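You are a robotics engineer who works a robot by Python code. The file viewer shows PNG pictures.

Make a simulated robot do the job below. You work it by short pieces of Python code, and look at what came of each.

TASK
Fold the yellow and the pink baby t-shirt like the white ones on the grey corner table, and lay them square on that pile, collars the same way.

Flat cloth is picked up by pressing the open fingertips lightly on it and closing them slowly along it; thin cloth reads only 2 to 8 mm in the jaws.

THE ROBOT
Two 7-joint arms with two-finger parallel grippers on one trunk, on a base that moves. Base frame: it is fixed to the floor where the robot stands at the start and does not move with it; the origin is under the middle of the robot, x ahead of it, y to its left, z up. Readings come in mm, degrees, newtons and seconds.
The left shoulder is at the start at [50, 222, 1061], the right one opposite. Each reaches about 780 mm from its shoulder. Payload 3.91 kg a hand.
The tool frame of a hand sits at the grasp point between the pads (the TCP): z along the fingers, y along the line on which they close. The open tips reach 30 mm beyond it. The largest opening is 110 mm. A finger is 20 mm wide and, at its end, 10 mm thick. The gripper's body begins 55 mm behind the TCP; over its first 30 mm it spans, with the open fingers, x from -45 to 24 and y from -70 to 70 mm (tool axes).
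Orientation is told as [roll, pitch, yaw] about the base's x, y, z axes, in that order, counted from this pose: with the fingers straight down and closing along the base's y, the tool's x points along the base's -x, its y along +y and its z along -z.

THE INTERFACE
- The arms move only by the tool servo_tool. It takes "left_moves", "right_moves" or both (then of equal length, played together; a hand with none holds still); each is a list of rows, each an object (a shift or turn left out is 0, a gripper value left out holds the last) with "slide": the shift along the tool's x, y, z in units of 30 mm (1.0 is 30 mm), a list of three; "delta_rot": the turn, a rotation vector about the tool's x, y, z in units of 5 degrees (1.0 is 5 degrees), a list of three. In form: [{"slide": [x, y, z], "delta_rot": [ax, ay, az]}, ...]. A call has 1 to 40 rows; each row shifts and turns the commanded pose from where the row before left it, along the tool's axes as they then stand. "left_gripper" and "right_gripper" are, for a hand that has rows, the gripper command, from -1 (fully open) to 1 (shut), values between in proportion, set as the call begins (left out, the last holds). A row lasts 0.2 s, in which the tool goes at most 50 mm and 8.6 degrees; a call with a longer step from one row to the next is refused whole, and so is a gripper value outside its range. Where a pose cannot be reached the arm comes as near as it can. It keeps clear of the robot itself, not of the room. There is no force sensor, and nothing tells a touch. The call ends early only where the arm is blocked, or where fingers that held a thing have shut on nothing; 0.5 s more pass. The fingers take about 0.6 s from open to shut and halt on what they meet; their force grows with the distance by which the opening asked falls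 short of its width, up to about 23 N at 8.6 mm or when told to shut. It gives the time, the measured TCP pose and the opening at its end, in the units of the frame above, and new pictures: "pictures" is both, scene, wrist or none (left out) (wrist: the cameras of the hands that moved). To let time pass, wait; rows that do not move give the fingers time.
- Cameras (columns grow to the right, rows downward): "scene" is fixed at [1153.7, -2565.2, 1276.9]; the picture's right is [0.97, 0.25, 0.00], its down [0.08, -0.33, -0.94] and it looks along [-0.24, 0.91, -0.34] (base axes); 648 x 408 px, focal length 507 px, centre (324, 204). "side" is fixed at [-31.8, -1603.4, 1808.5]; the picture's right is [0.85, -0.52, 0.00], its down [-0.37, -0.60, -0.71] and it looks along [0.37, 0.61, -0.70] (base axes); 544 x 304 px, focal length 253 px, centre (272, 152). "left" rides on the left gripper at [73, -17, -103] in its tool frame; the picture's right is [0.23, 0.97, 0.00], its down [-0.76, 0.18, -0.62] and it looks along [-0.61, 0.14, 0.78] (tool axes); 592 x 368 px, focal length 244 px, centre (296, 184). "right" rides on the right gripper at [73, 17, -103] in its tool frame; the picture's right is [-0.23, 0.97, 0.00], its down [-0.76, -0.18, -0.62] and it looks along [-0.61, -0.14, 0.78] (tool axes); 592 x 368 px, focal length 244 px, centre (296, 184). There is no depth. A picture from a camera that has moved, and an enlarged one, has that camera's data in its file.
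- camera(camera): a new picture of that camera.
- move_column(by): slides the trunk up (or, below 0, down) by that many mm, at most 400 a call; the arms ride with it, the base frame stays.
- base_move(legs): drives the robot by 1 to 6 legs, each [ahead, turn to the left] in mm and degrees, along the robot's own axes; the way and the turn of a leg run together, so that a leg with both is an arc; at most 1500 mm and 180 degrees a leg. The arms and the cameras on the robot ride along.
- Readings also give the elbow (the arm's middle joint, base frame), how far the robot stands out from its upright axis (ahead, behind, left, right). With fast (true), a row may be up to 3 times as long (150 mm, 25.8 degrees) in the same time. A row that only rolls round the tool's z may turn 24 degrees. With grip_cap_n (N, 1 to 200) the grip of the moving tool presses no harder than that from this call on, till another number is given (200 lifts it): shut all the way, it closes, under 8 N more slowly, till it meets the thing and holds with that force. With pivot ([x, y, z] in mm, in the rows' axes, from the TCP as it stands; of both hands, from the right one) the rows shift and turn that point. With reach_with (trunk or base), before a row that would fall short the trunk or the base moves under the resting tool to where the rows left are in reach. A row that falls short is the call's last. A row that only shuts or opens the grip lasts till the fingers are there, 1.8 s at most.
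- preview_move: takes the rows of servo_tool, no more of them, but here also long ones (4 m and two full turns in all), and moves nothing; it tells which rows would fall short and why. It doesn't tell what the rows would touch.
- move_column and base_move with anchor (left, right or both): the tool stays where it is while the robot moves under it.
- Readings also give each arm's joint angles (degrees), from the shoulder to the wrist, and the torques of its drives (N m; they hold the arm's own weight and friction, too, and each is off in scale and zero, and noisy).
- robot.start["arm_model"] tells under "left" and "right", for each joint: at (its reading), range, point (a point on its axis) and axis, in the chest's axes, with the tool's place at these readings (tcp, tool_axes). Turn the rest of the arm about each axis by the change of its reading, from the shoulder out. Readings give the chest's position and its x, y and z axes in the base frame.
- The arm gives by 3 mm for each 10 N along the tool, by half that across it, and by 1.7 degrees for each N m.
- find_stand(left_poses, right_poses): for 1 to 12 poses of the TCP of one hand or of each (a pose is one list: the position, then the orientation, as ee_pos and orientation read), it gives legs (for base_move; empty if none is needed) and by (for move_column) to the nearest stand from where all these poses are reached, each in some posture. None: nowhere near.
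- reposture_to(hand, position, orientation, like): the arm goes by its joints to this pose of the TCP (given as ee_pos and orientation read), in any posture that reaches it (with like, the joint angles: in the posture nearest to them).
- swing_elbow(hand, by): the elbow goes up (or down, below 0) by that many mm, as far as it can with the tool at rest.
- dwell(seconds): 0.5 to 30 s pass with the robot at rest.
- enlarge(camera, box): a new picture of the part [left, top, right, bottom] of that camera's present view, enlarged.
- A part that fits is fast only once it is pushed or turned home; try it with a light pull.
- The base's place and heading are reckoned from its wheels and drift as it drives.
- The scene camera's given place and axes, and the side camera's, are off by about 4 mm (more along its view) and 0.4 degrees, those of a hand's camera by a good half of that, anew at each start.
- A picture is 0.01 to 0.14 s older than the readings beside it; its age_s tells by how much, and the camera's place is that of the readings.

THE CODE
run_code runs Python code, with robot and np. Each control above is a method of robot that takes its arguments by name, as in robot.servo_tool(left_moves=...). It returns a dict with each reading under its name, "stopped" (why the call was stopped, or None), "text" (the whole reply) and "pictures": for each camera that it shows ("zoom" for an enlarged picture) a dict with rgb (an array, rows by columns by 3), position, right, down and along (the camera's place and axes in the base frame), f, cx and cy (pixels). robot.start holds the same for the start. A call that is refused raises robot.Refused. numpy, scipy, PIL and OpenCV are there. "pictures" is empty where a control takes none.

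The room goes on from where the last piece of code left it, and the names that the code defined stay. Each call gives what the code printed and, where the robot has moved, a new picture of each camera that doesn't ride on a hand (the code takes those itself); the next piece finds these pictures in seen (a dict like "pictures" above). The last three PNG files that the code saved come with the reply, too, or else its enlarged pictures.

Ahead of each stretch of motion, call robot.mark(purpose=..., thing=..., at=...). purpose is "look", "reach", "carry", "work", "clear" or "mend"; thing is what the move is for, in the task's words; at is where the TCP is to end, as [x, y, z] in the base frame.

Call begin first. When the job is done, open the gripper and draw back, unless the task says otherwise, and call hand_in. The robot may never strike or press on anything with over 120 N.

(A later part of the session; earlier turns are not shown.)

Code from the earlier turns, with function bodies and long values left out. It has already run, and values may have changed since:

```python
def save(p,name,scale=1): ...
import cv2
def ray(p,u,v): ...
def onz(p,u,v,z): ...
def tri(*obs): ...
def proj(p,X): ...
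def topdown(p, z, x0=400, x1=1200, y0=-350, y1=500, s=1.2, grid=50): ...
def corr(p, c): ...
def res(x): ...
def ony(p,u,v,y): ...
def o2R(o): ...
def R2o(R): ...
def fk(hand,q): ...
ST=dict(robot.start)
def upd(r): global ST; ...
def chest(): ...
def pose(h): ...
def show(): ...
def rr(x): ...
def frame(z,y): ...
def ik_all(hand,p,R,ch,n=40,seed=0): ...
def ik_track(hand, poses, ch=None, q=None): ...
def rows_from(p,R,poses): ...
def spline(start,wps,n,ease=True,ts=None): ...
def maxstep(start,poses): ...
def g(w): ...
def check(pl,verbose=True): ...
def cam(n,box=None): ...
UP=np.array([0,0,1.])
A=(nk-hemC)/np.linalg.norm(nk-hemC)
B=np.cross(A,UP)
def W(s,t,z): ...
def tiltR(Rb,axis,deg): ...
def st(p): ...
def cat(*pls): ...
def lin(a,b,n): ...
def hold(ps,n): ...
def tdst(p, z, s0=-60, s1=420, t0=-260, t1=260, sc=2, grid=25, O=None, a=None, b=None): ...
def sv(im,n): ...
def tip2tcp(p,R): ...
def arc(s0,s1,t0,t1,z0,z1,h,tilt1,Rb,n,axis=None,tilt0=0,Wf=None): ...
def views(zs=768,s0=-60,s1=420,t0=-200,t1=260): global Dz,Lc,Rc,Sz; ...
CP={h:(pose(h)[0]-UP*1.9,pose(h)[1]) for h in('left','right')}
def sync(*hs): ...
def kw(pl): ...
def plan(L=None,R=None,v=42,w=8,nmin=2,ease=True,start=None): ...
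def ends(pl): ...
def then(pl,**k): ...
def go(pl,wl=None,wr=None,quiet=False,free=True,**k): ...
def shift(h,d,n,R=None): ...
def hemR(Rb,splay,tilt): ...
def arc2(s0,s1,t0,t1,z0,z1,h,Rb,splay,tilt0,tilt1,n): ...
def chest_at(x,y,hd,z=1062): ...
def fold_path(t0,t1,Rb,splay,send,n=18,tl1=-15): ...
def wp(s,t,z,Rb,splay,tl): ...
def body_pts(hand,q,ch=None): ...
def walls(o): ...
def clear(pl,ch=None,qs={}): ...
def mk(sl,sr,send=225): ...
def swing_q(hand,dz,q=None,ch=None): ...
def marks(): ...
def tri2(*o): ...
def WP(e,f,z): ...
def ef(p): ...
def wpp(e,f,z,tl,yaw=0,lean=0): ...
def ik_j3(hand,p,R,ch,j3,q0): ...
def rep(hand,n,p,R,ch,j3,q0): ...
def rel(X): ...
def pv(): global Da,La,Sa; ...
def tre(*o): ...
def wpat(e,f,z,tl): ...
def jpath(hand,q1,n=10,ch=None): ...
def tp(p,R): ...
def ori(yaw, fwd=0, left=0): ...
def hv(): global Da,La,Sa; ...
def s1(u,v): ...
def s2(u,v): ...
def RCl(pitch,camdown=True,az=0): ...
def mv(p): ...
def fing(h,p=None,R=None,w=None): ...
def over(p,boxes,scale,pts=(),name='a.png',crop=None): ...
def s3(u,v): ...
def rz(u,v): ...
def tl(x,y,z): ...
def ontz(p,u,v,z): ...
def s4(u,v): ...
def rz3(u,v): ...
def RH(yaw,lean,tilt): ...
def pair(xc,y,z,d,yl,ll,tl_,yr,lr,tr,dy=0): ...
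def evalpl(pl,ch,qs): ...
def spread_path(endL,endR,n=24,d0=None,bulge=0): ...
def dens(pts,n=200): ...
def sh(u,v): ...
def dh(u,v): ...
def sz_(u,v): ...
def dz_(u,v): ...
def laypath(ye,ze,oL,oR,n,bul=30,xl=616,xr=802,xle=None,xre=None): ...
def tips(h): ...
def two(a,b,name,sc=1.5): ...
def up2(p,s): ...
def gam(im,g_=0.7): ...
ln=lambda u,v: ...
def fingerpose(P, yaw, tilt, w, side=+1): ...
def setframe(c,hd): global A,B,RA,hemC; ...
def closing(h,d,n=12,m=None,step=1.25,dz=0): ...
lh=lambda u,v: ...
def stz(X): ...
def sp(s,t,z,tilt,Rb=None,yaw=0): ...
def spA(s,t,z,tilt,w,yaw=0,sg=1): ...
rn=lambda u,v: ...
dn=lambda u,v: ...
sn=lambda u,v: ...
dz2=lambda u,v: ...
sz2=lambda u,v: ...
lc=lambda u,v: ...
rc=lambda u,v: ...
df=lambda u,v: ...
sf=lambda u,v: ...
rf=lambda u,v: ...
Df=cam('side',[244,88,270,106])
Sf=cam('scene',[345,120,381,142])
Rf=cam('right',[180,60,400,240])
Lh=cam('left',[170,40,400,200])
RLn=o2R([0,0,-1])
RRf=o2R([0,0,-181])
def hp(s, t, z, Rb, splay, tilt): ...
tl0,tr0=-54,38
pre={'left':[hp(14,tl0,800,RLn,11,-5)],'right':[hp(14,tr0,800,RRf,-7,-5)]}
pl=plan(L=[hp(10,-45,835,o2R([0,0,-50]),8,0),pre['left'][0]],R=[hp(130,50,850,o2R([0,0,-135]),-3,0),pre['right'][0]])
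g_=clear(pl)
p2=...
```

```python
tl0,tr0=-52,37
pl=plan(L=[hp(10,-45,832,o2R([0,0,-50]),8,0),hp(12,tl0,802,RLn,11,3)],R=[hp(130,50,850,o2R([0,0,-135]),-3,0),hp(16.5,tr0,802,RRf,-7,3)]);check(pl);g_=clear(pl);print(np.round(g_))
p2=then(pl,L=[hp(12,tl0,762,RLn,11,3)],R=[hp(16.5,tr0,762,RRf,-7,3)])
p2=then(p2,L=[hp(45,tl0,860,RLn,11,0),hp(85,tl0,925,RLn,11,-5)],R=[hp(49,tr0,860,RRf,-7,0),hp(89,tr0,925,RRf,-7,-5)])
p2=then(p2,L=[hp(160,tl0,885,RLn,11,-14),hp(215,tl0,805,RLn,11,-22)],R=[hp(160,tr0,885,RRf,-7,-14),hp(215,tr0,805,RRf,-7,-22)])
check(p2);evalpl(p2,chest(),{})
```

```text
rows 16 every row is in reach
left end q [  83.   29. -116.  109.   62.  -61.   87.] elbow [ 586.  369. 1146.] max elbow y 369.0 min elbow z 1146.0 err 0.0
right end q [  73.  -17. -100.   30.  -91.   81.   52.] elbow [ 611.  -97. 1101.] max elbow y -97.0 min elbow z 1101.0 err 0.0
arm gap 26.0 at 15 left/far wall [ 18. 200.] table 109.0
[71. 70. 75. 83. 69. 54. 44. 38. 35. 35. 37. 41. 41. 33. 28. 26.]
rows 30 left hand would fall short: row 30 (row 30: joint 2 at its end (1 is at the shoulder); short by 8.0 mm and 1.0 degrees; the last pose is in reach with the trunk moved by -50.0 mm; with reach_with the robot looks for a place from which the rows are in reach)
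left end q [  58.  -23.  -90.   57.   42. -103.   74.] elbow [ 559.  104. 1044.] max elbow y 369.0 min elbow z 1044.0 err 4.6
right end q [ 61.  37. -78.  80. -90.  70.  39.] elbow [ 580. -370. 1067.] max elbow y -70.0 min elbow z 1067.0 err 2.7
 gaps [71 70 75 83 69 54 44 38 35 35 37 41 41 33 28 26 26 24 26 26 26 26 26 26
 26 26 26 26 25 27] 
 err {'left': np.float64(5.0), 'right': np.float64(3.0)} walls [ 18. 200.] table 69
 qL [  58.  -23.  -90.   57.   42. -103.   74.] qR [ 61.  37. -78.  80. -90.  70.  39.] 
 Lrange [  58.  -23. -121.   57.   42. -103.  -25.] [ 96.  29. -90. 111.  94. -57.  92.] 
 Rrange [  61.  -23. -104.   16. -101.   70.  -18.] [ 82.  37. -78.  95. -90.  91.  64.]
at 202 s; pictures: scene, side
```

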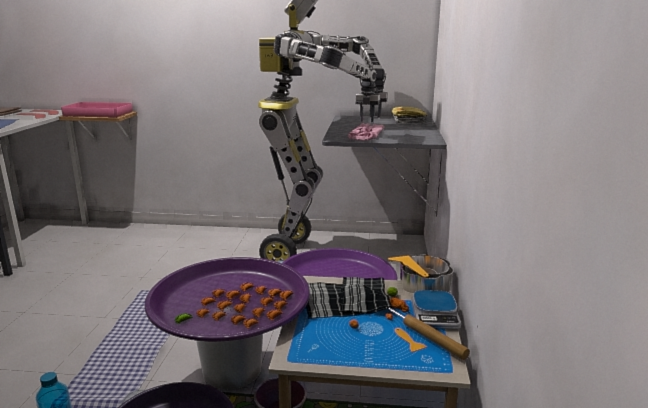

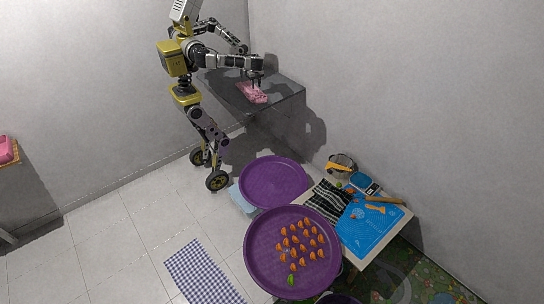

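```python
c0=chest()
def halfplan(spl,spr,tp0,se,te,start=None):
    pl=plan(L=[hp(10,-45,832,o2R([0,0,-50]),8,0),hp(12,tl0,802,RLn,spl,tp0)],R=[hp(130,50,850,o2R([0,0,-135]),-3,0),hp(16.5,tr0,802,RRf,spr,tp0)],start=start,w=16,v=80)
    p2=then(pl,L=[hp(12,tl0,762,RLn,spl,tp0)],R=[hp(16.5,tr0,762,RRf,spr,tp0)])
    p2=then(p2,L=[hp(45,tl0,860,RLn,spl,0),hp(85,tl0,925,RLn,spl,-5)],R=[hp(49,tr0,860,RRf,spr,0),hp(89,tr0,925,RRf,spr,-5)],v=60)
    return then(p2,L=[hp(160,tl0,885,RLn,spl,te*.6),hp(se,tl0,805,RLn,spl,te)],R=[hp(160,tr0,885,RRf,spr,te*.6),hp(se,tr0,805,RRf,spr,te)],v=60)
for dz,sw,spl,spr,tp0,se,te in[(0,0,13,-4,2,205,-18),(0,30,15,-2,2,205,-20),(0,30,17,0,2,215,-20),(45,30,13,-4,2,215,-22)]:
    ch=(c0[0]-UP*dz,c0[1]);qs={'left':swing_q('left',sw) if sw else None}
    start={h:(CP[h][0]-UP*0,CP[h][1]) for h in CP}
    print(dz,sw,spl,spr,tp0,se,te);evalpl(halfplan(spl,spr,tp0,se,te,start),ch,qs)
```

```text
0 0 13 -4 2 205 -18
 gaps [70 84 55 39 34 40 32 24 24 24 24 24 24 24 24 24 24 24] 
 err {'left': np.float64(0.0), 'right': np.float64(0.0)} walls [ 18. 204.] table 70
 qL [  78.  -23. -115.   65.   74.  -84.   88.] qR [ 70.  36. -93.  83. -89.  63.  47.] 
 Lrange [  77.  -23. -120.   65.   53.  -85.  -19.] [  95.   29. -104.  113.   92.  -59.   94.] 
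 Rrange [  69.  -18. -103.   28.  -98.   63.  -14.] [ 86.  36. -92.  93. -87.  83.  66.]
0 30 15 -2 2 205 -20
 gaps [71 84 55 39 34 40 32 24 24 24 24 24 24 24 24 24 24 24] 
 err {'left': np.float64(0.0), 'right': np.float64(0.0)} walls [ 45. 206.] table 69
 qL [  75.  -23. -113.   64.   68.  -88.   88.] qR [ 69.  38. -92.  85. -90.  59.  47.] 
 Lrange [  75.  -23. -134.   64.   53.  -88.  -20.] [ 105.   23. -113.  114.  101.  -47.  101.] 
 Rrange [  69.  -15. -103.   34.  -98.   59.  -14.] [ 86.  38. -92.  93. -89.  82.  68.]
0 30 17 0 2 215 -20
 gaps [71 84 55 39 34 40 33 24 24 24 24 24 24 24 24 24 24 24] 
 err {'left': np.float64(0.0), 'right': np.float64(0.0)} walls [ 41. 209.] table 68
 qL [  69.  -23. -106.   63.   57.  -93.   85.] qR [ 70.  40. -93.  88. -92.  57.  48.] 
 Lrange [  69.  -23. -134.   63.   49.  -93.  -20.] [ 104.   24. -106.  115.  101.  -47.  103.] 
 Rrange [  70.  -14. -103.   38.  -98.   57.  -14.] [ 87.  40. -93.  93. -91.  81.  70.]
45 30 13 -4 2 215 -22
 gaps [70 84 55 39 34 40 32 24 24 24 24 24 24 24 24 24 24 24] 
 err {'left': np.float64(0.0), 'right': np.float64(0.0)} walls [ 51. 204.] table 70
 qL [  68.  -23.  -94.   63.   54. -105.   79.] qR [ 73.  42. -91.  88. -84.  64.  45.] 
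 Lrange [  68.  -23. -133.   63.   54. -105.  -21.] [116.  22. -94. 115. 105. -48.  99.] 
 Rrange [  73.  -13. -102.   40.  -94.   64.  -14.] [ 91.  42. -91.  96. -83.  86.  67.]
at 202 s; pictures: none, as the robot has not moved
```

```python
spl,spr=15,-2
Lp=hp(12,tl0,761.8,RLn,spl,2.5);Rp=hp(16.5,tr0,760.6,RRf,spr,2.5)
robot.mark(purpose='reach',thing='hem of the pink t-shirt',at=Rp[0].round().tolist())
upd(robot.swing_elbow(hand='left',by=35));sync();print(ST['left_elbow'],ST['left_joint angles'])
pl=plan(L=[hp(12,-45,828,o2R([0,0,-50]),9,0),(Lp[0]+UP*38,Lp[1])],R=[hp(130,50,845,o2R([0,0,-135]),-2,0),(Rp[0]+UP*38,Rp[1])]);check(pl);g_=clear(pl)
go(pl,wl=42,wr=42)
print(walls(body_pts('left',ST['left_joint angles'])))
Lh=cam('left',[200,60,420,230]);Rn=cam('right',[190,60,410,230])
over(Lh,[(b,'lime') for b in fing('left',*Lp)],2,name='a.png');over(Rn,[(b,'lime') for b in fing('right',*Rp)],2,name='b.png')
```

```text
[617.0, 292.0, 1208.0] [97.1, 12.5, -130.6, 83.4, 106.3, -54.1, -32.3]
rows 16 every row is in reach
left end q [  96.   21. -133.  112.   58.  -49.  102.] elbow [ 605.  333. 1200.] max elbow y 333.0 min elbow z 1200.0 err 0.0
right end q [  74.  -12. -100.   42.  -95.   77.   61.] elbow [ 621. -121. 1101.] max elbow y -121.0 min elbow z 1101.0 err 0.0
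arm gap 24.0 at 15 left/far wall [ 57. 207.] table 106.0
left [672.7 104.7 828.5] [-2.7, -15.0, -0.4] w 42.1 off [-0.4 -0.6 -0.3] [-0.1 -0.  -0.1] elbow [592.0, 359.0, 1161.0] q [87.3, 26.7, -122.7, 112.0, 55.7, -57.5, 95.7]
right [771.5  98.5 829. ] [2.3, -2.1, 178.9] w 41.6 off [ 0.7 -0.6  0.4] [ 0.2  0.1 -0. ] elbow [621.0, -121.0, 1102.0] q [73.9, -12.1, -100.6, 41.9, -94.8, 76.7, 60.4]
t 206.4 chest [289.5, 0.7, 1184.7]
(np.float64(28.5741236784487), np.float64(375.45692927904884))
at 206 s; pictures: scene, side, a.png, b.png
```

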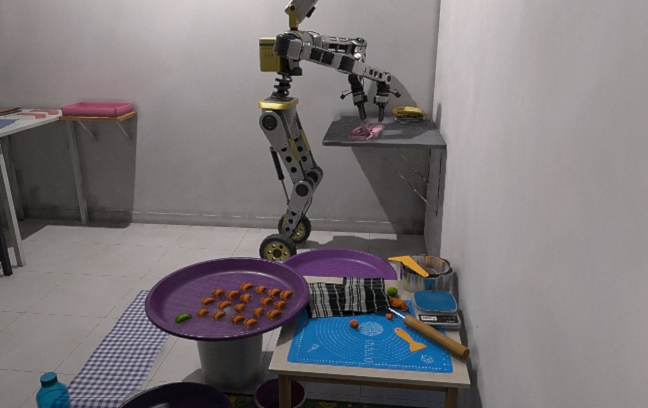

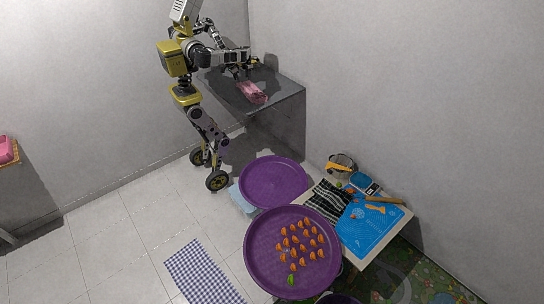

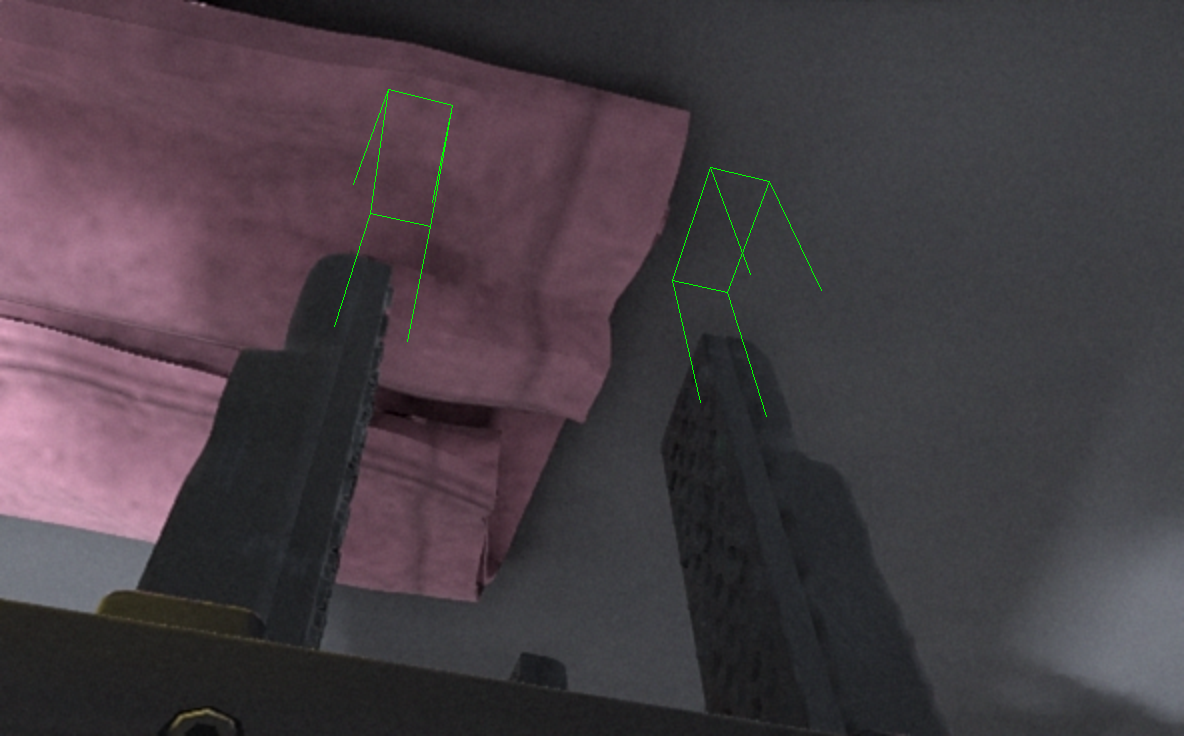

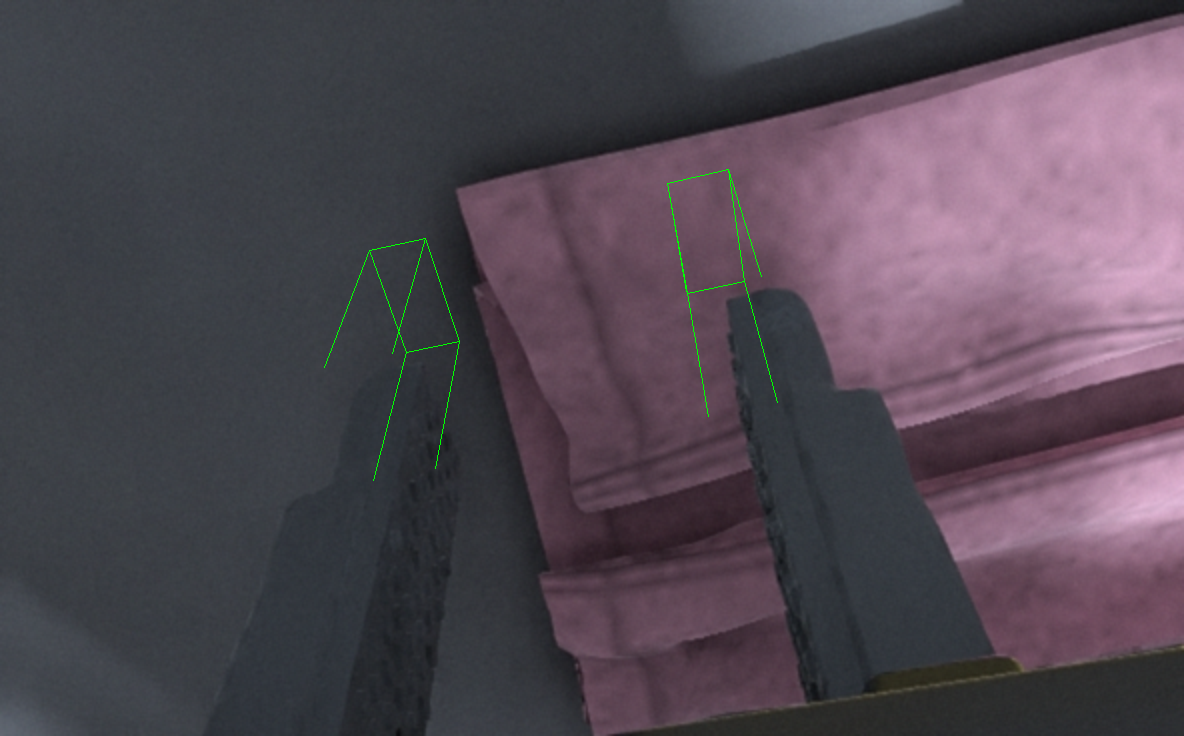

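```python
pl={'left':spline(CP['left'],[Lp],3),'right':spline(CP['right'],[Rp],3)};check(pl);clear(pl)
go(pl,free=False)
print(walls(body_pts('left',ST['left_joint angles'])))
pl={'left':closing('left',A,13,12,1.25,0.3),'right':closing('right',A,13,12,1.25,0.3)}
go(pl,wl=0,wr=0,grip_cap_n=7,free=False)
Lh=cam('left',[200,60,420,230]);Rn=cam('right',[190,60,410,230]);sv(gam(np.hstack([up2(Lh,1.4),up2(Rn,1.4)])),'a.png')
Dz=cam('side',[228,66,282,104]);sv(gam(up2(Dz,2)),'b.png')
```

```text
rows 3 every row is in reach
left end q [  82.   25. -124.  107.   51.  -55.   97.] elbow [ 593.  351. 1137.] max elbow y 357.0 min elbow z 1137.0 err 0.0
right end q [  69.  -16. -102.   32.  -96.   73.   56.] elbow [ 606. -102. 1081.] max elbow y -102.0 min elbow z 1081.0 err 0.0
arm gap 24.0 at 2 left/far wall [ 31. 214.] table 68.0
left [673.  105.5 793.8] [-3.0, -15.2, -0.3] w 41.9 off [-0.1  0.2  3. ] [-0.4 -0.2 -0.1] elbow [591.0, 354.0, 1136.0] q [82.1, 25.6, -123.6, 107.4, 51.1, -55.2, 96.2]
right [770.3  99.7 793.2] [2.8, -1.5, 179.0] w 41.6 off [-0.5  0.6  2.6] [-0.3 -0.5  0.1] elbow [607.0, -103.0, 1082.0] q [69.4, -16.1, -102.3, 33.1, -96.2, 73.3, 56.7]
t 207.5 chest [288.7, 0.7, 1185.0]
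(np.float64(33.416099073928564), np.float64(374.7797460808243))
left [673.7  90.  794.8] [-2.8, -15.6, -0.4] w 5.3 off [ 0.9 -0.3  3.7] [-0.2 -0.6 -0.1] elbow [596.0, 342.0, 1132.0] q [81.3, 23.2, -122.3, 106.3, 51.3, -56.7, 97.1]
right [770.5  86.3 794. ] [2.7, -1.8, 179.1] w 4.1 off [-0.   2.2  3.1] [-0.2 -0.2  0.2] elbow [615.0, -121.0, 1083.0] q [70.1, -12.3, -102.3, 38.6, -96.2, 73.4, 58.1]
t 210.6 chest [288.3, 0.4, 1184.7]
at 211 s; pictures: scene, side, a.png, b.png
```

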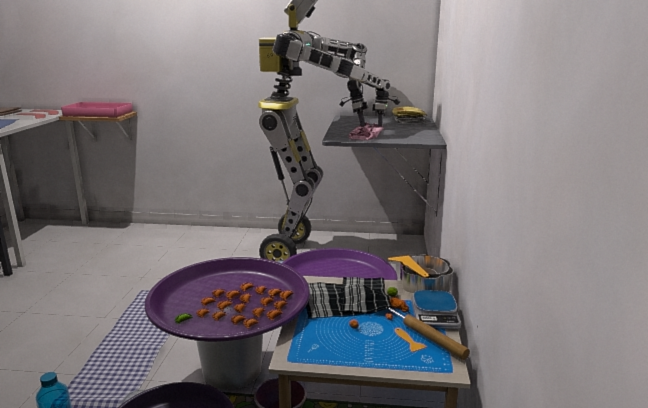

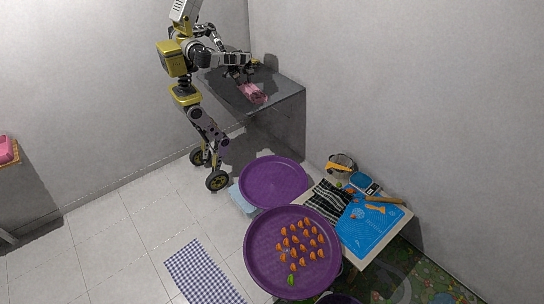

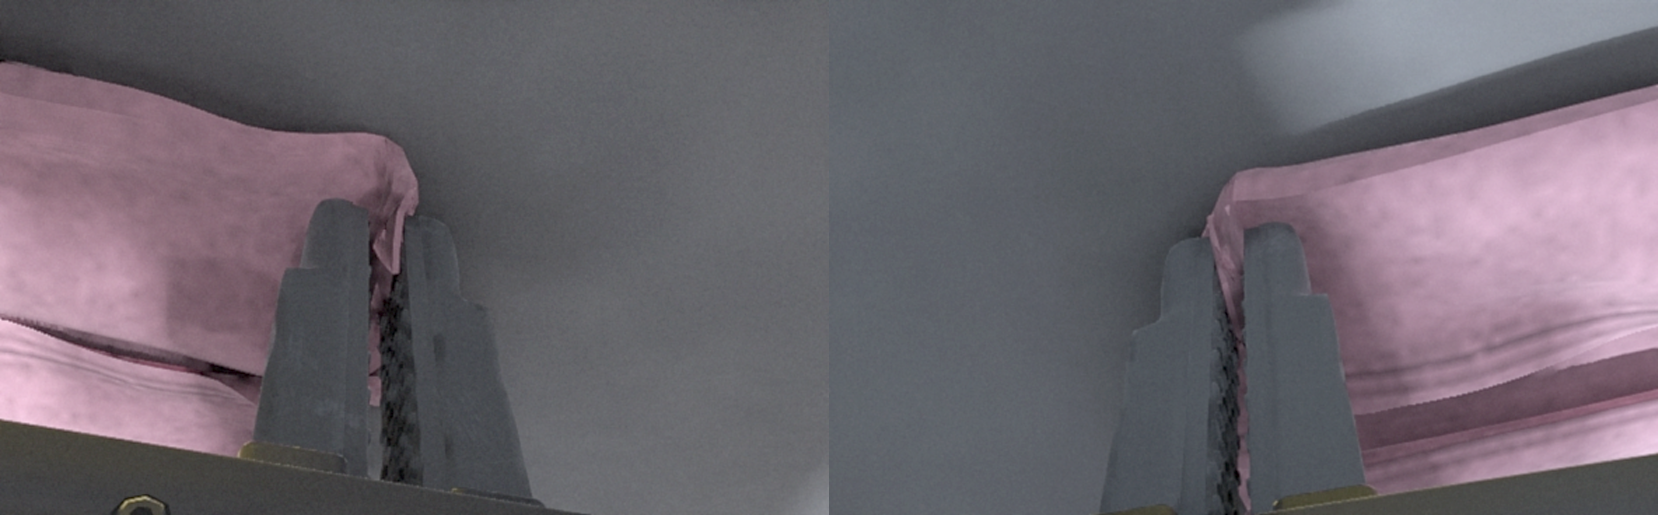

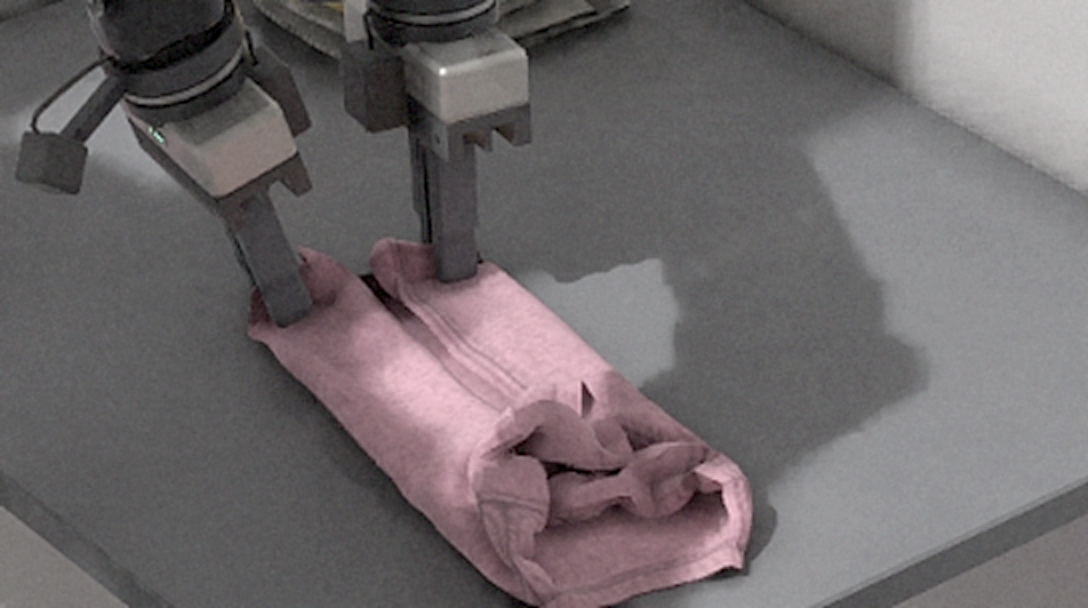

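```python
robot.mark(purpose='work',thing='pink t-shirt: fold the hem up to the collar',at=W(200,37,835).round().tolist())
def hh(s,z,tilt,ds=3): return hp(s,tl0,z,RLn,spl,tilt),hp(s+ds,tr0,z,RRf,spr,tilt)
K=[hh(22,780,-2),hh(8,815,-8),hh(4,870,-11),hh(20,922,-11)]
pl=plan(L=[k[0] for k in K],R=[k[1] for k in K],v=20);check(pl);clear(pl)
go(pl,grip_cap_n=16)
Dz=cam('side',[222,50,292,106]);Sz=cam('scene',[330,90,405,142]);sv(gam(up2(Dz,2)),'a.png');sv(gam(up2(Sz,2)),'b.png')
Lc=cam('left');Rc=cam('right');two(Lc,Rc,'c.png')
```

```text
rows 12 every row is in reach
left end q [ 102.   20. -113.  116.   77.  -80.   92.] elbow [ 602.  325. 1235.] max elbow y 338.0 min elbow z 1135.0 err 0.0
right end q [ 84.   5. -91.  69. -89.  77.  67.] elbow [ 647. -208. 1155.] max elbow y -131.0 min elbow z 1085.0 err 0.0
arm gap 24.0 at 11 left/far wall [ 51. 218.] table 76.0
left [673.2  91.2 950.3] [11.6, -14.6, -3.8] w 4.4 off [ 0.4  0.7 -0.1] [0.2 0.1 0.2] elbow [603.0, 324.0, 1236.0] q [102.6, 19.7, -113.0, 115.7, 77.7, -79.5, 91.8]
right [770.1  86.5 951.6] [-10.8, -1.8, 179.5] w 4.4 off [-0.4  0.9  0.2] [-0.2 -0.2  0.1] elbow [649.0, -208.0, 1154.0] q [84.7, 5.1, -90.7, 69.5, -88.7, 77.8, 67.7]
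t 213.5 chest [289.5, 0.8, 1181.8]
at 214 s; pictures: scene, side, a.png, b.png, c.png
```

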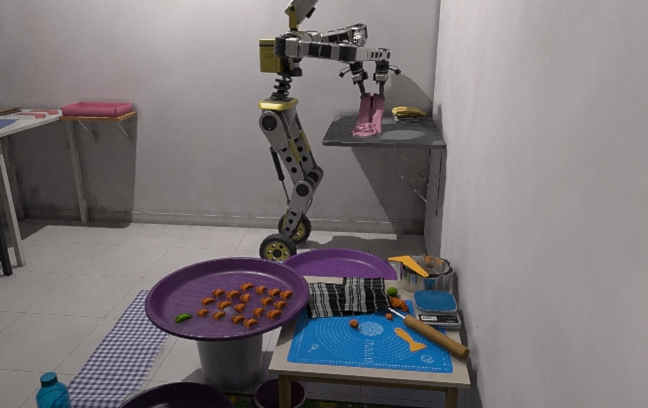

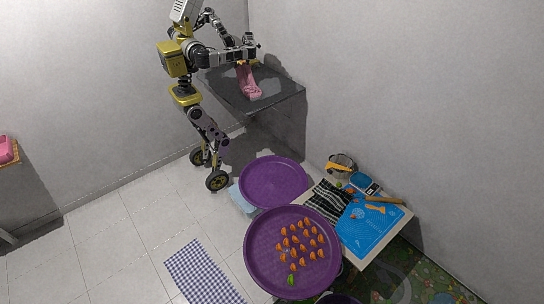

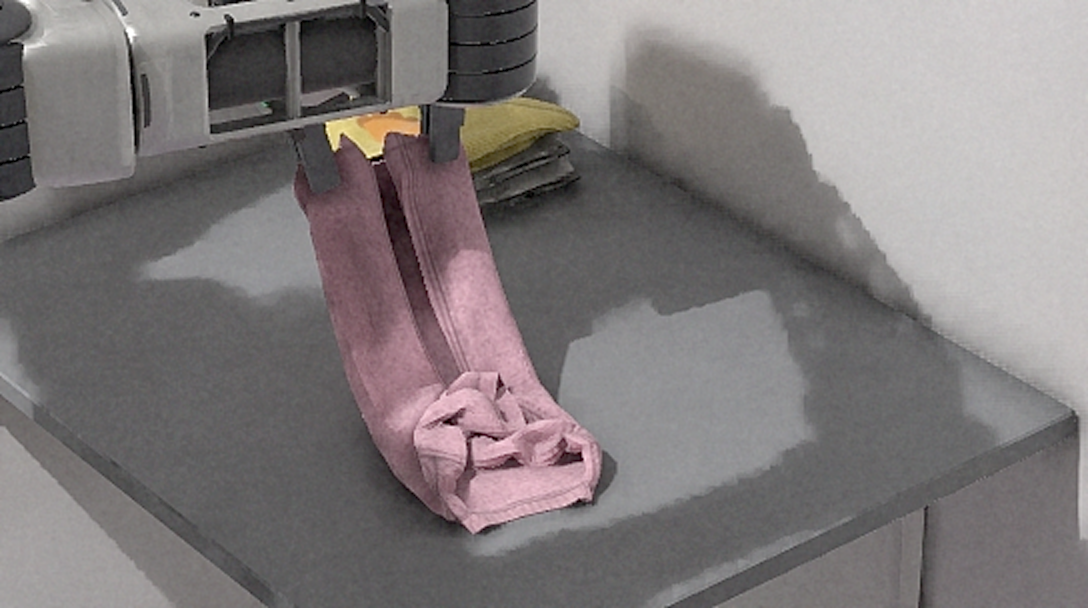

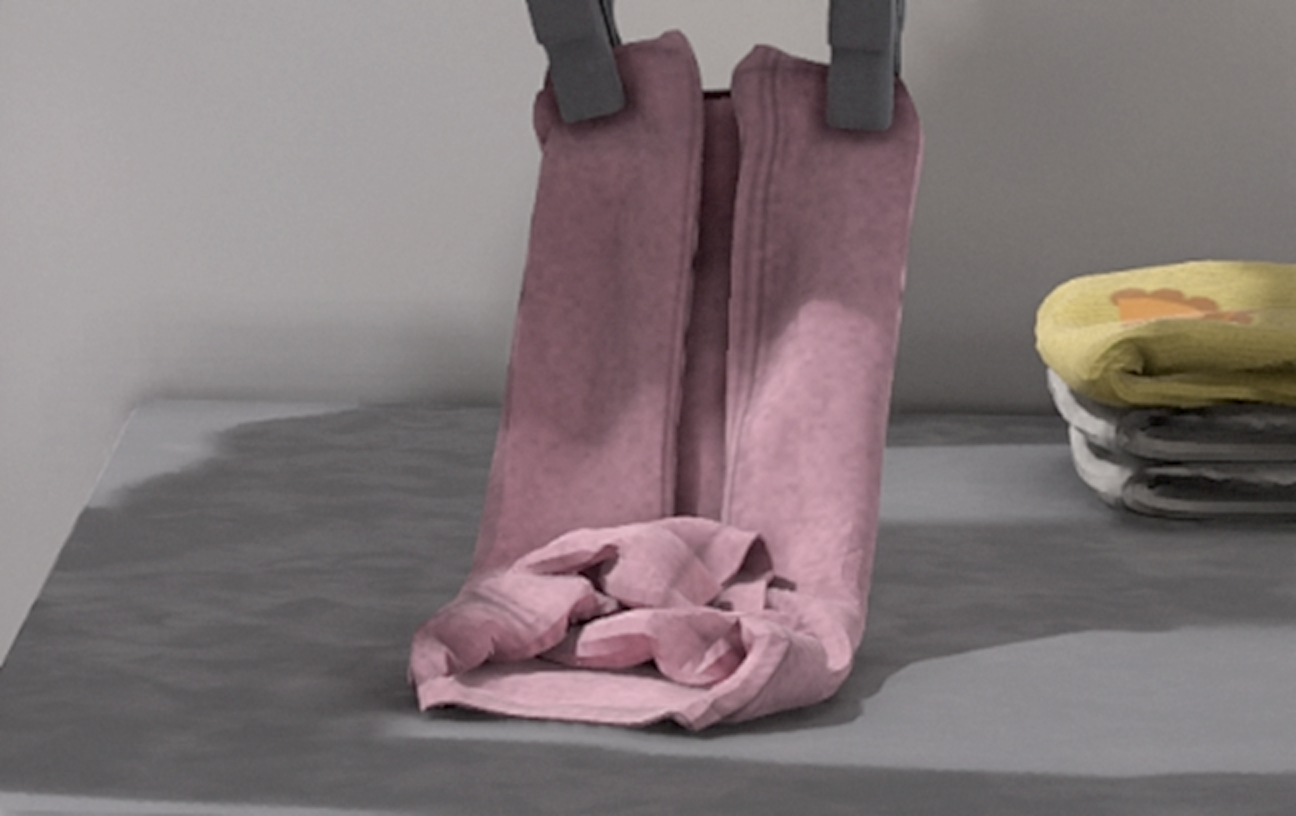

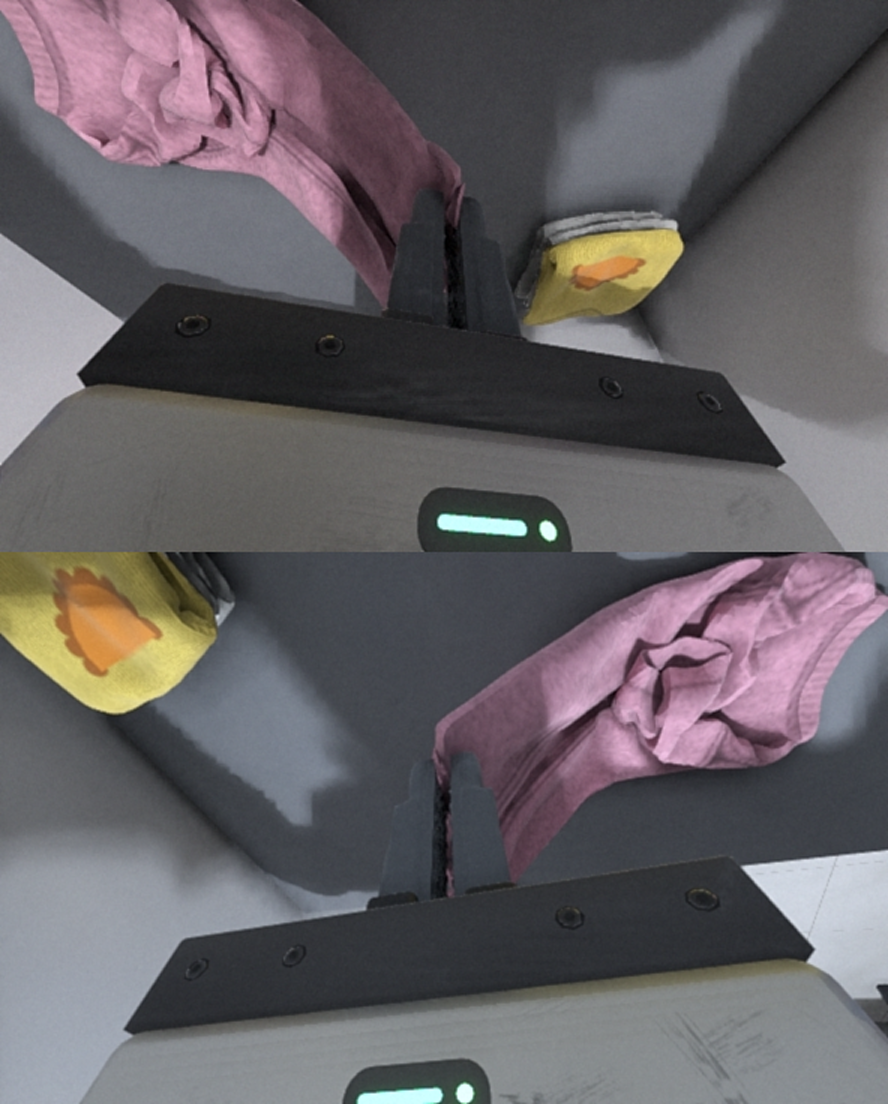

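```python
dz2=lambda u,v:(Dz,u/2,v/2);sz2=lambda u,v:(Sz,u/2,v/2);lc=lambda u,v:(Lc,u/1.5,v/1.5);rc=lambda u,v:(Rc,u/1.5,(v-552)/1.5)
for k,o in[('colF',(dz2(592,501),sz2(695,730),lc(36,103))),('colN',(dz2(474,533),sz2(421,711),rc(815,737))),('cuffpit',(dz2(499,374),sz2(760,535)))]:
    X,e=tri(*o);print(k,stz(X),e)
sv(gam(np.hstack([tdst(Rc,775,60,300,-110,110,2.6,20),tdst(Dz,772,60,300,-110,110,2.6,20)])),'a.png')
```

```text
colF [257.3  30.  764.6] [1.3, 1.2, 0.9]
colN [250.2 -59.4 764.6] [0.9, 2.1, 2.5]
cuffpit [126.7  26.3 801.1] [0.1, 0.1]
at 214 s; pictures: a.png
```

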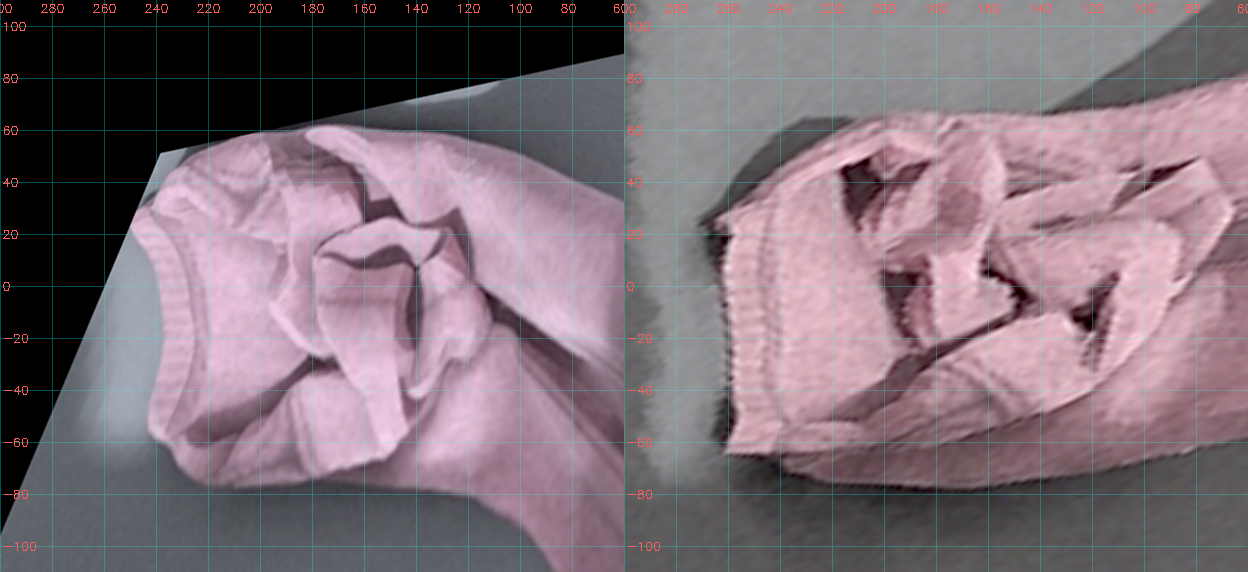

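```python
K=[hh(80,908,-12),hh(138,885,-15),hh(180,848,-18),hh(200,810,-21,4)]
pl=plan(L=[k[0] for k in K],R=[k[1] for k in K],v=21);check(pl);clear(pl)
print(robot.preview_move(**kw(pl))['text'])
```

```text
rows 14 every row is in reach
left end q [  78.  -23. -114.   66.   71.  -89.   88.] elbow [ 593.  107. 1117.] max elbow y 313.0 min elbow z 1117.0 err 0.0
right end q [ 69.  39. -91.  86. -89.  60.  47.] elbow [ 589. -377. 1096.] max elbow y -219.0 min elbow z 1096.0 err 0.0
arm gap 23.0 at 0 left/far wall [ 76. 223.] table 93.0
every row is in reach
at 214 s; pictures: scene, side
```

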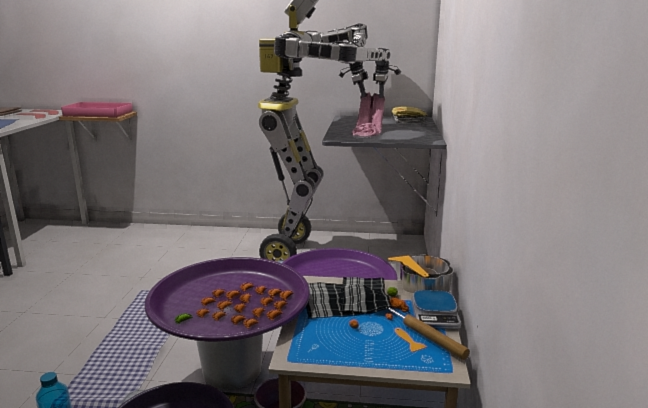

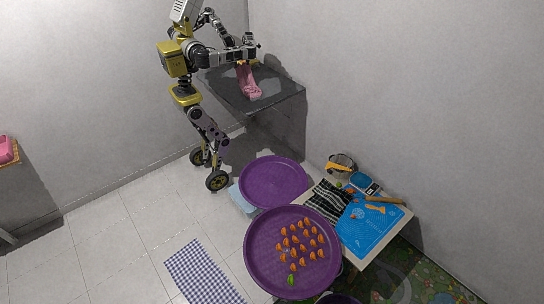

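```python
go(pl)
Dz=cam('side',[232,72,280,104]);Sz=cam('scene',[340,108,395,142]);sv(gam(up2(Dz,2)),'a.png');sv(gam(up2(Sz,2)),'b.png')
Lc=cam('left');Rc=cam('right');two(Lc,Rc,'c.png')
```

```text
left [668.9 -95.2 837.8] [21.4, -14.3, -6.6] w 4.4 off [-0.7 -0.9  0.7] [-0.3 -0.3 -0.2] elbow [592.0, 111.0, 1109.0] q [75.3, -22.2, -111.6, 66.0, 67.4, -90.2, 87.6]
right [ 766.8 -100.2  836.8] [-20.9, -1.8, 179.5] w 4.4 off [-0.5  0.2 -1.2] [-0.1 -0.1 -0.2] elbow [589.0, -376.0, 1096.0] q [68.7, 38.8, -91.1, 85.9, -90.0, 59.7, 47.2]
t 216.8 chest [289.5, 0.7, 1184.6]
at 218 s; pictures: scene, side, a.png, b.png, c.png
```

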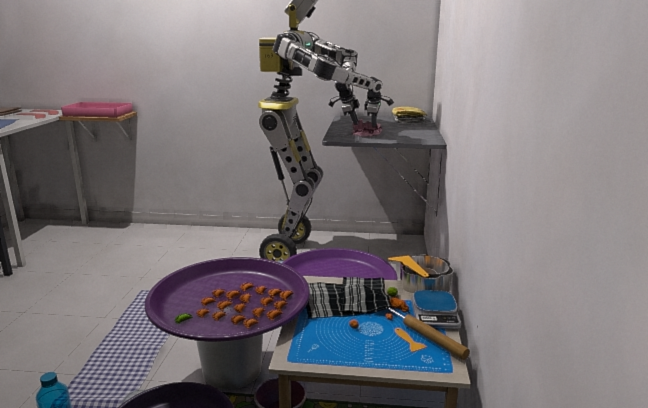

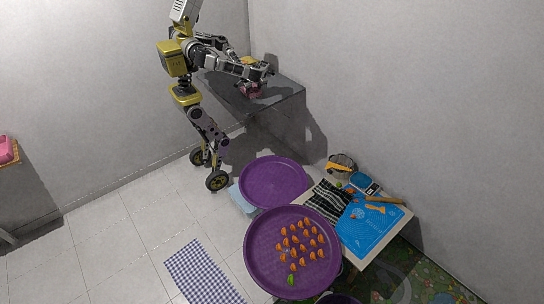

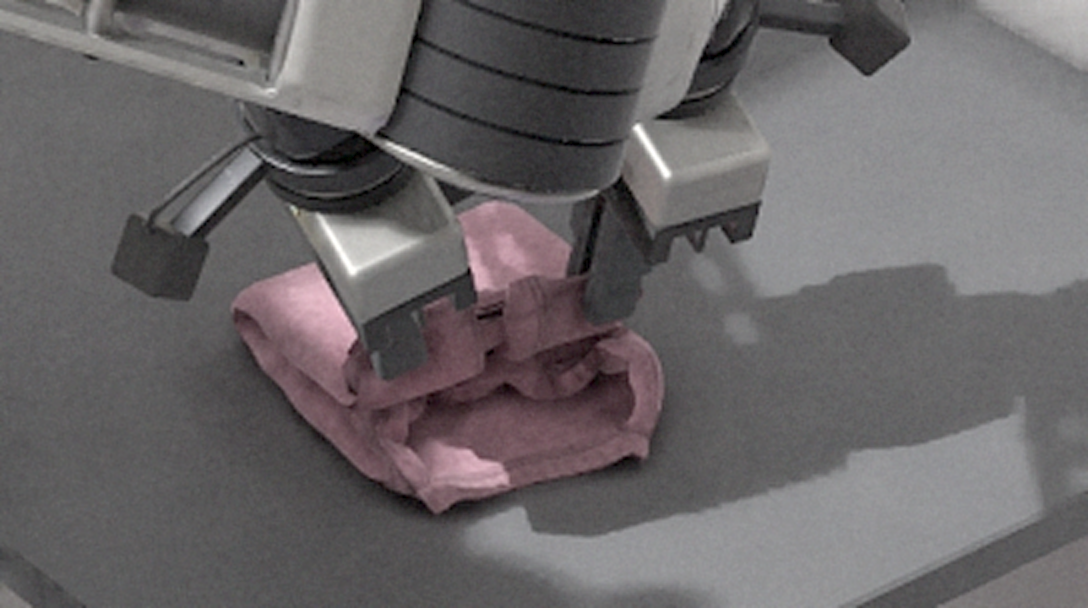

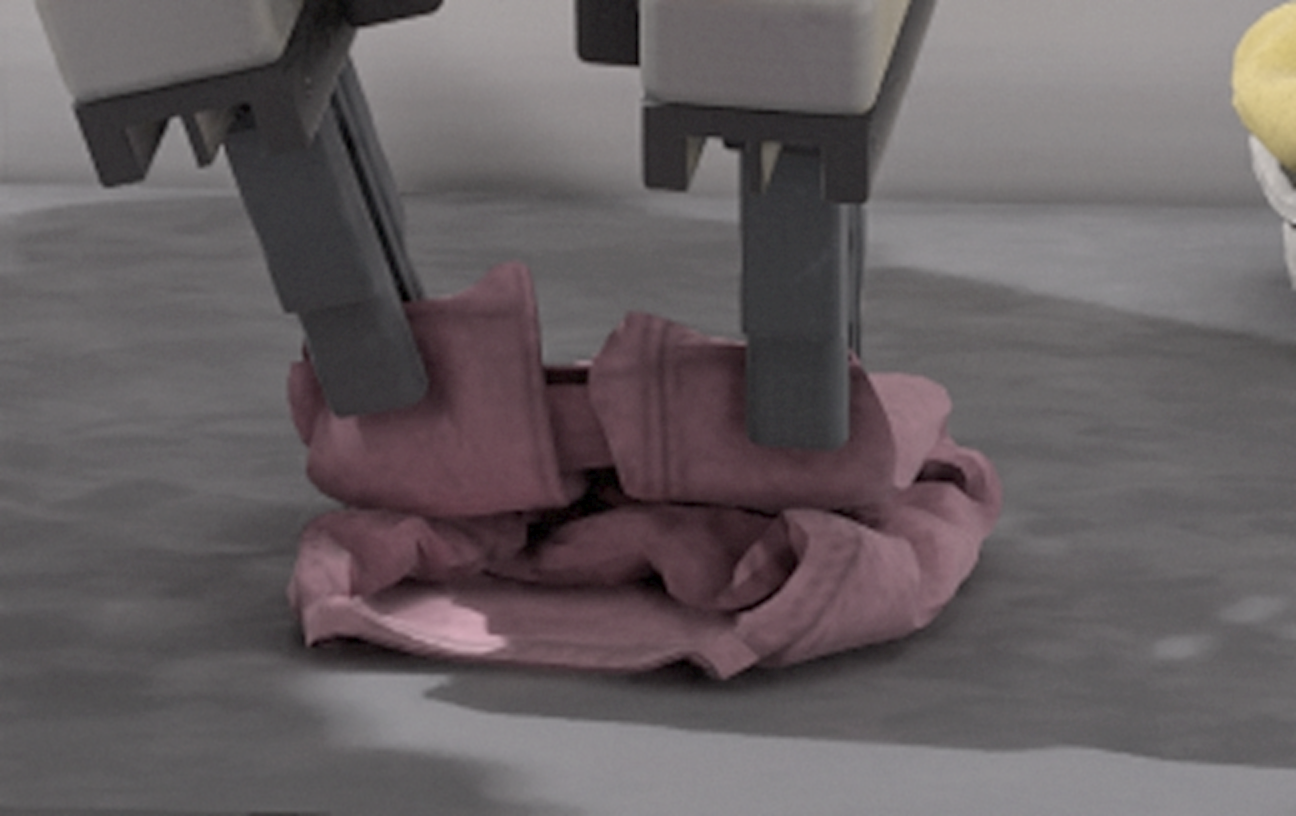

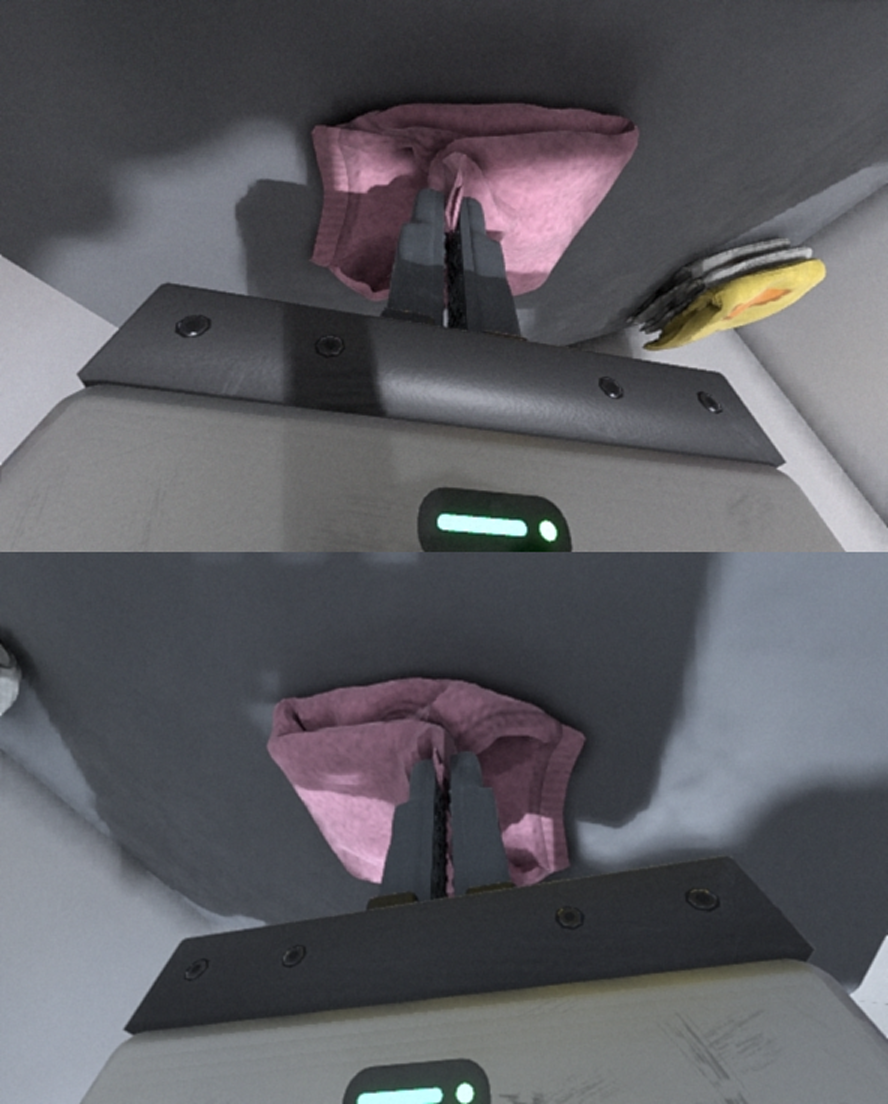

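```python
dz2=lambda u,v:(Dz,u/2,v/2);sz2=lambda u,v:(Sz,u/2,v/2);lc=lambda u,v:(Lc,u/1.5,v/1.5);rc=lambda u,v:(Rc,u/1.5,(v-552)/1.5)
for k,o in[('colF',(dz2(646,458),sz2(724,678),rc(584,736))),('colN',(dz2(437,513),sz2(308,644),lc(314,126))),('noseN',(dz2(233,312),lc(638,132))),('noseF',(sz2(1000,495),rc(277,706))),('noseFtop',(dz2(498,203),sz2(945,385),rc(268,745)))]:
    X,e=tri(*o);print(k,stz(X),e)
sv(gam(np.hstack([tdst(Lc,780,40,280,-110,110,2.6,20),tdst(Rc,780,40,280,-110,110,2.6,20)])),'a.png')
```

```text
colF [255.3  29.7 765. ] [0.6, 2.2, 2.5]
colN [247.3 -58.6 764. ] [0.2, 0.2, 0.2]
noseN [ 78.  -65.6 770.6] [1.7, 1.7]
noseF [ 92.2  59.6 773.4] [2.2, 2.2]
noseFtop [ 98.4  47.6 797.3] [0.7, 2.1, 1.5]
at 218 s; pictures: a.png
```

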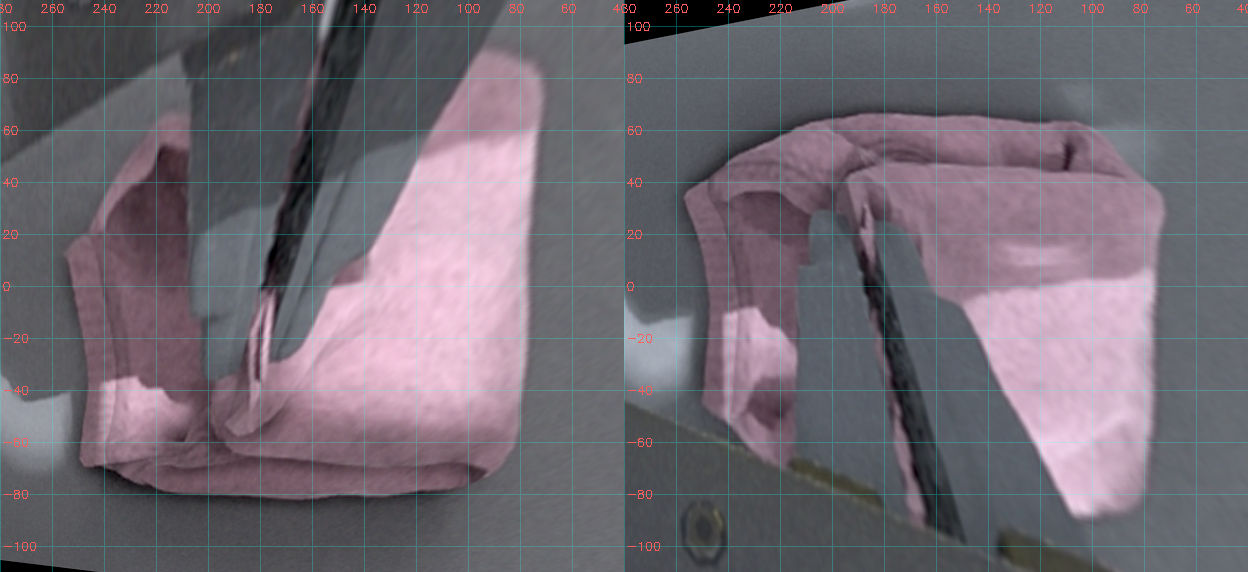

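```python
robot.mark(purpose='clear',thing='hem of the pink t-shirt',at=W(258,37,870).round().tolist())
w=34
def hA(s,z,tilt):
    out=[]
    for (t,Rb,sp_,ds) in((tl0,RLn,spl,0),(tr0,RRf,spr,4)):
        R=tiltR(tiltR(Rb,A,sp_),B,-tilt);d=R[:,1]*np.sign(R[:,1]@A);out.append(tp(W(s+ds,t,z)+d*w/2,R))
    return out
K=[hA(197,811,-16),hA(204,808,-11),hA(214,807,-7),hA(225,809,-3),hA(233,818,0),hA(236,838,1)]
pl={'left':[k[0] for k in K],'right':[k[1] for k in K]};print([maxstep(CP[h],pl[h]) for h in pl]);check(pl);clear(pl)
go(pl,wl=w,wr=w,grip_cap_n=200)
Dz=cam('side',[232,72,280,104]);Sz=cam('scene',[340,108,395,142]);sv(gam(up2(Dz,2)),'a.png');sv(gam(up2(Sz,2)),'b.png')
Lc=cam('left');Rc=cam('right');two(Lc,Rc,'c.png')
```

```text
[(np.float64(20.44468116850004), np.float64(5.000000000000001)), (np.float64(20.442401383797996), np.float64(5.000000000000002))]
rows 6 every row is in reach
left end q [  77.  -14. -103.   78.   64.  -77.   94.] elbow [ 607.  149. 1115.] max elbow y 149.0 min elbow z 1103.0 err 0.0
right end q [ 79.  36. -98.  89. -98.  77.  58.] elbow [ 607. -363. 1133.] max elbow y -360.0 min elbow z 1101.0 err 0.0
arm gap 24.0 at 0 left/far wall [123. 254.] table 96.0
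left [ 669.8 -135.7  867.4] [-1.0, -15.0, -0.6] w 34.3 off [1.  0.7 0.1] [ 0.  -0.   0.1] elbow [607.0, 149.0, 1117.0] q [77.1, -14.3, -103.6, 77.6, 64.4, -77.1, 94.0]
right [ 766.3 -142.3  868. ] [0.7, -1.8, 179.2] w 34.3 off [-0.3 -0.2 -0.3] [ 0.3 -0.2  0.2] elbow [606.0, -364.1, 1132.0] q [78.4, 36.3, -97.3, 88.9, -98.1, 77.4, 58.1]
t 220.6 chest [289.5, 0.7, 1184.7]
at 221 s; pictures: scene, side, a.png, b.png, c.png
```

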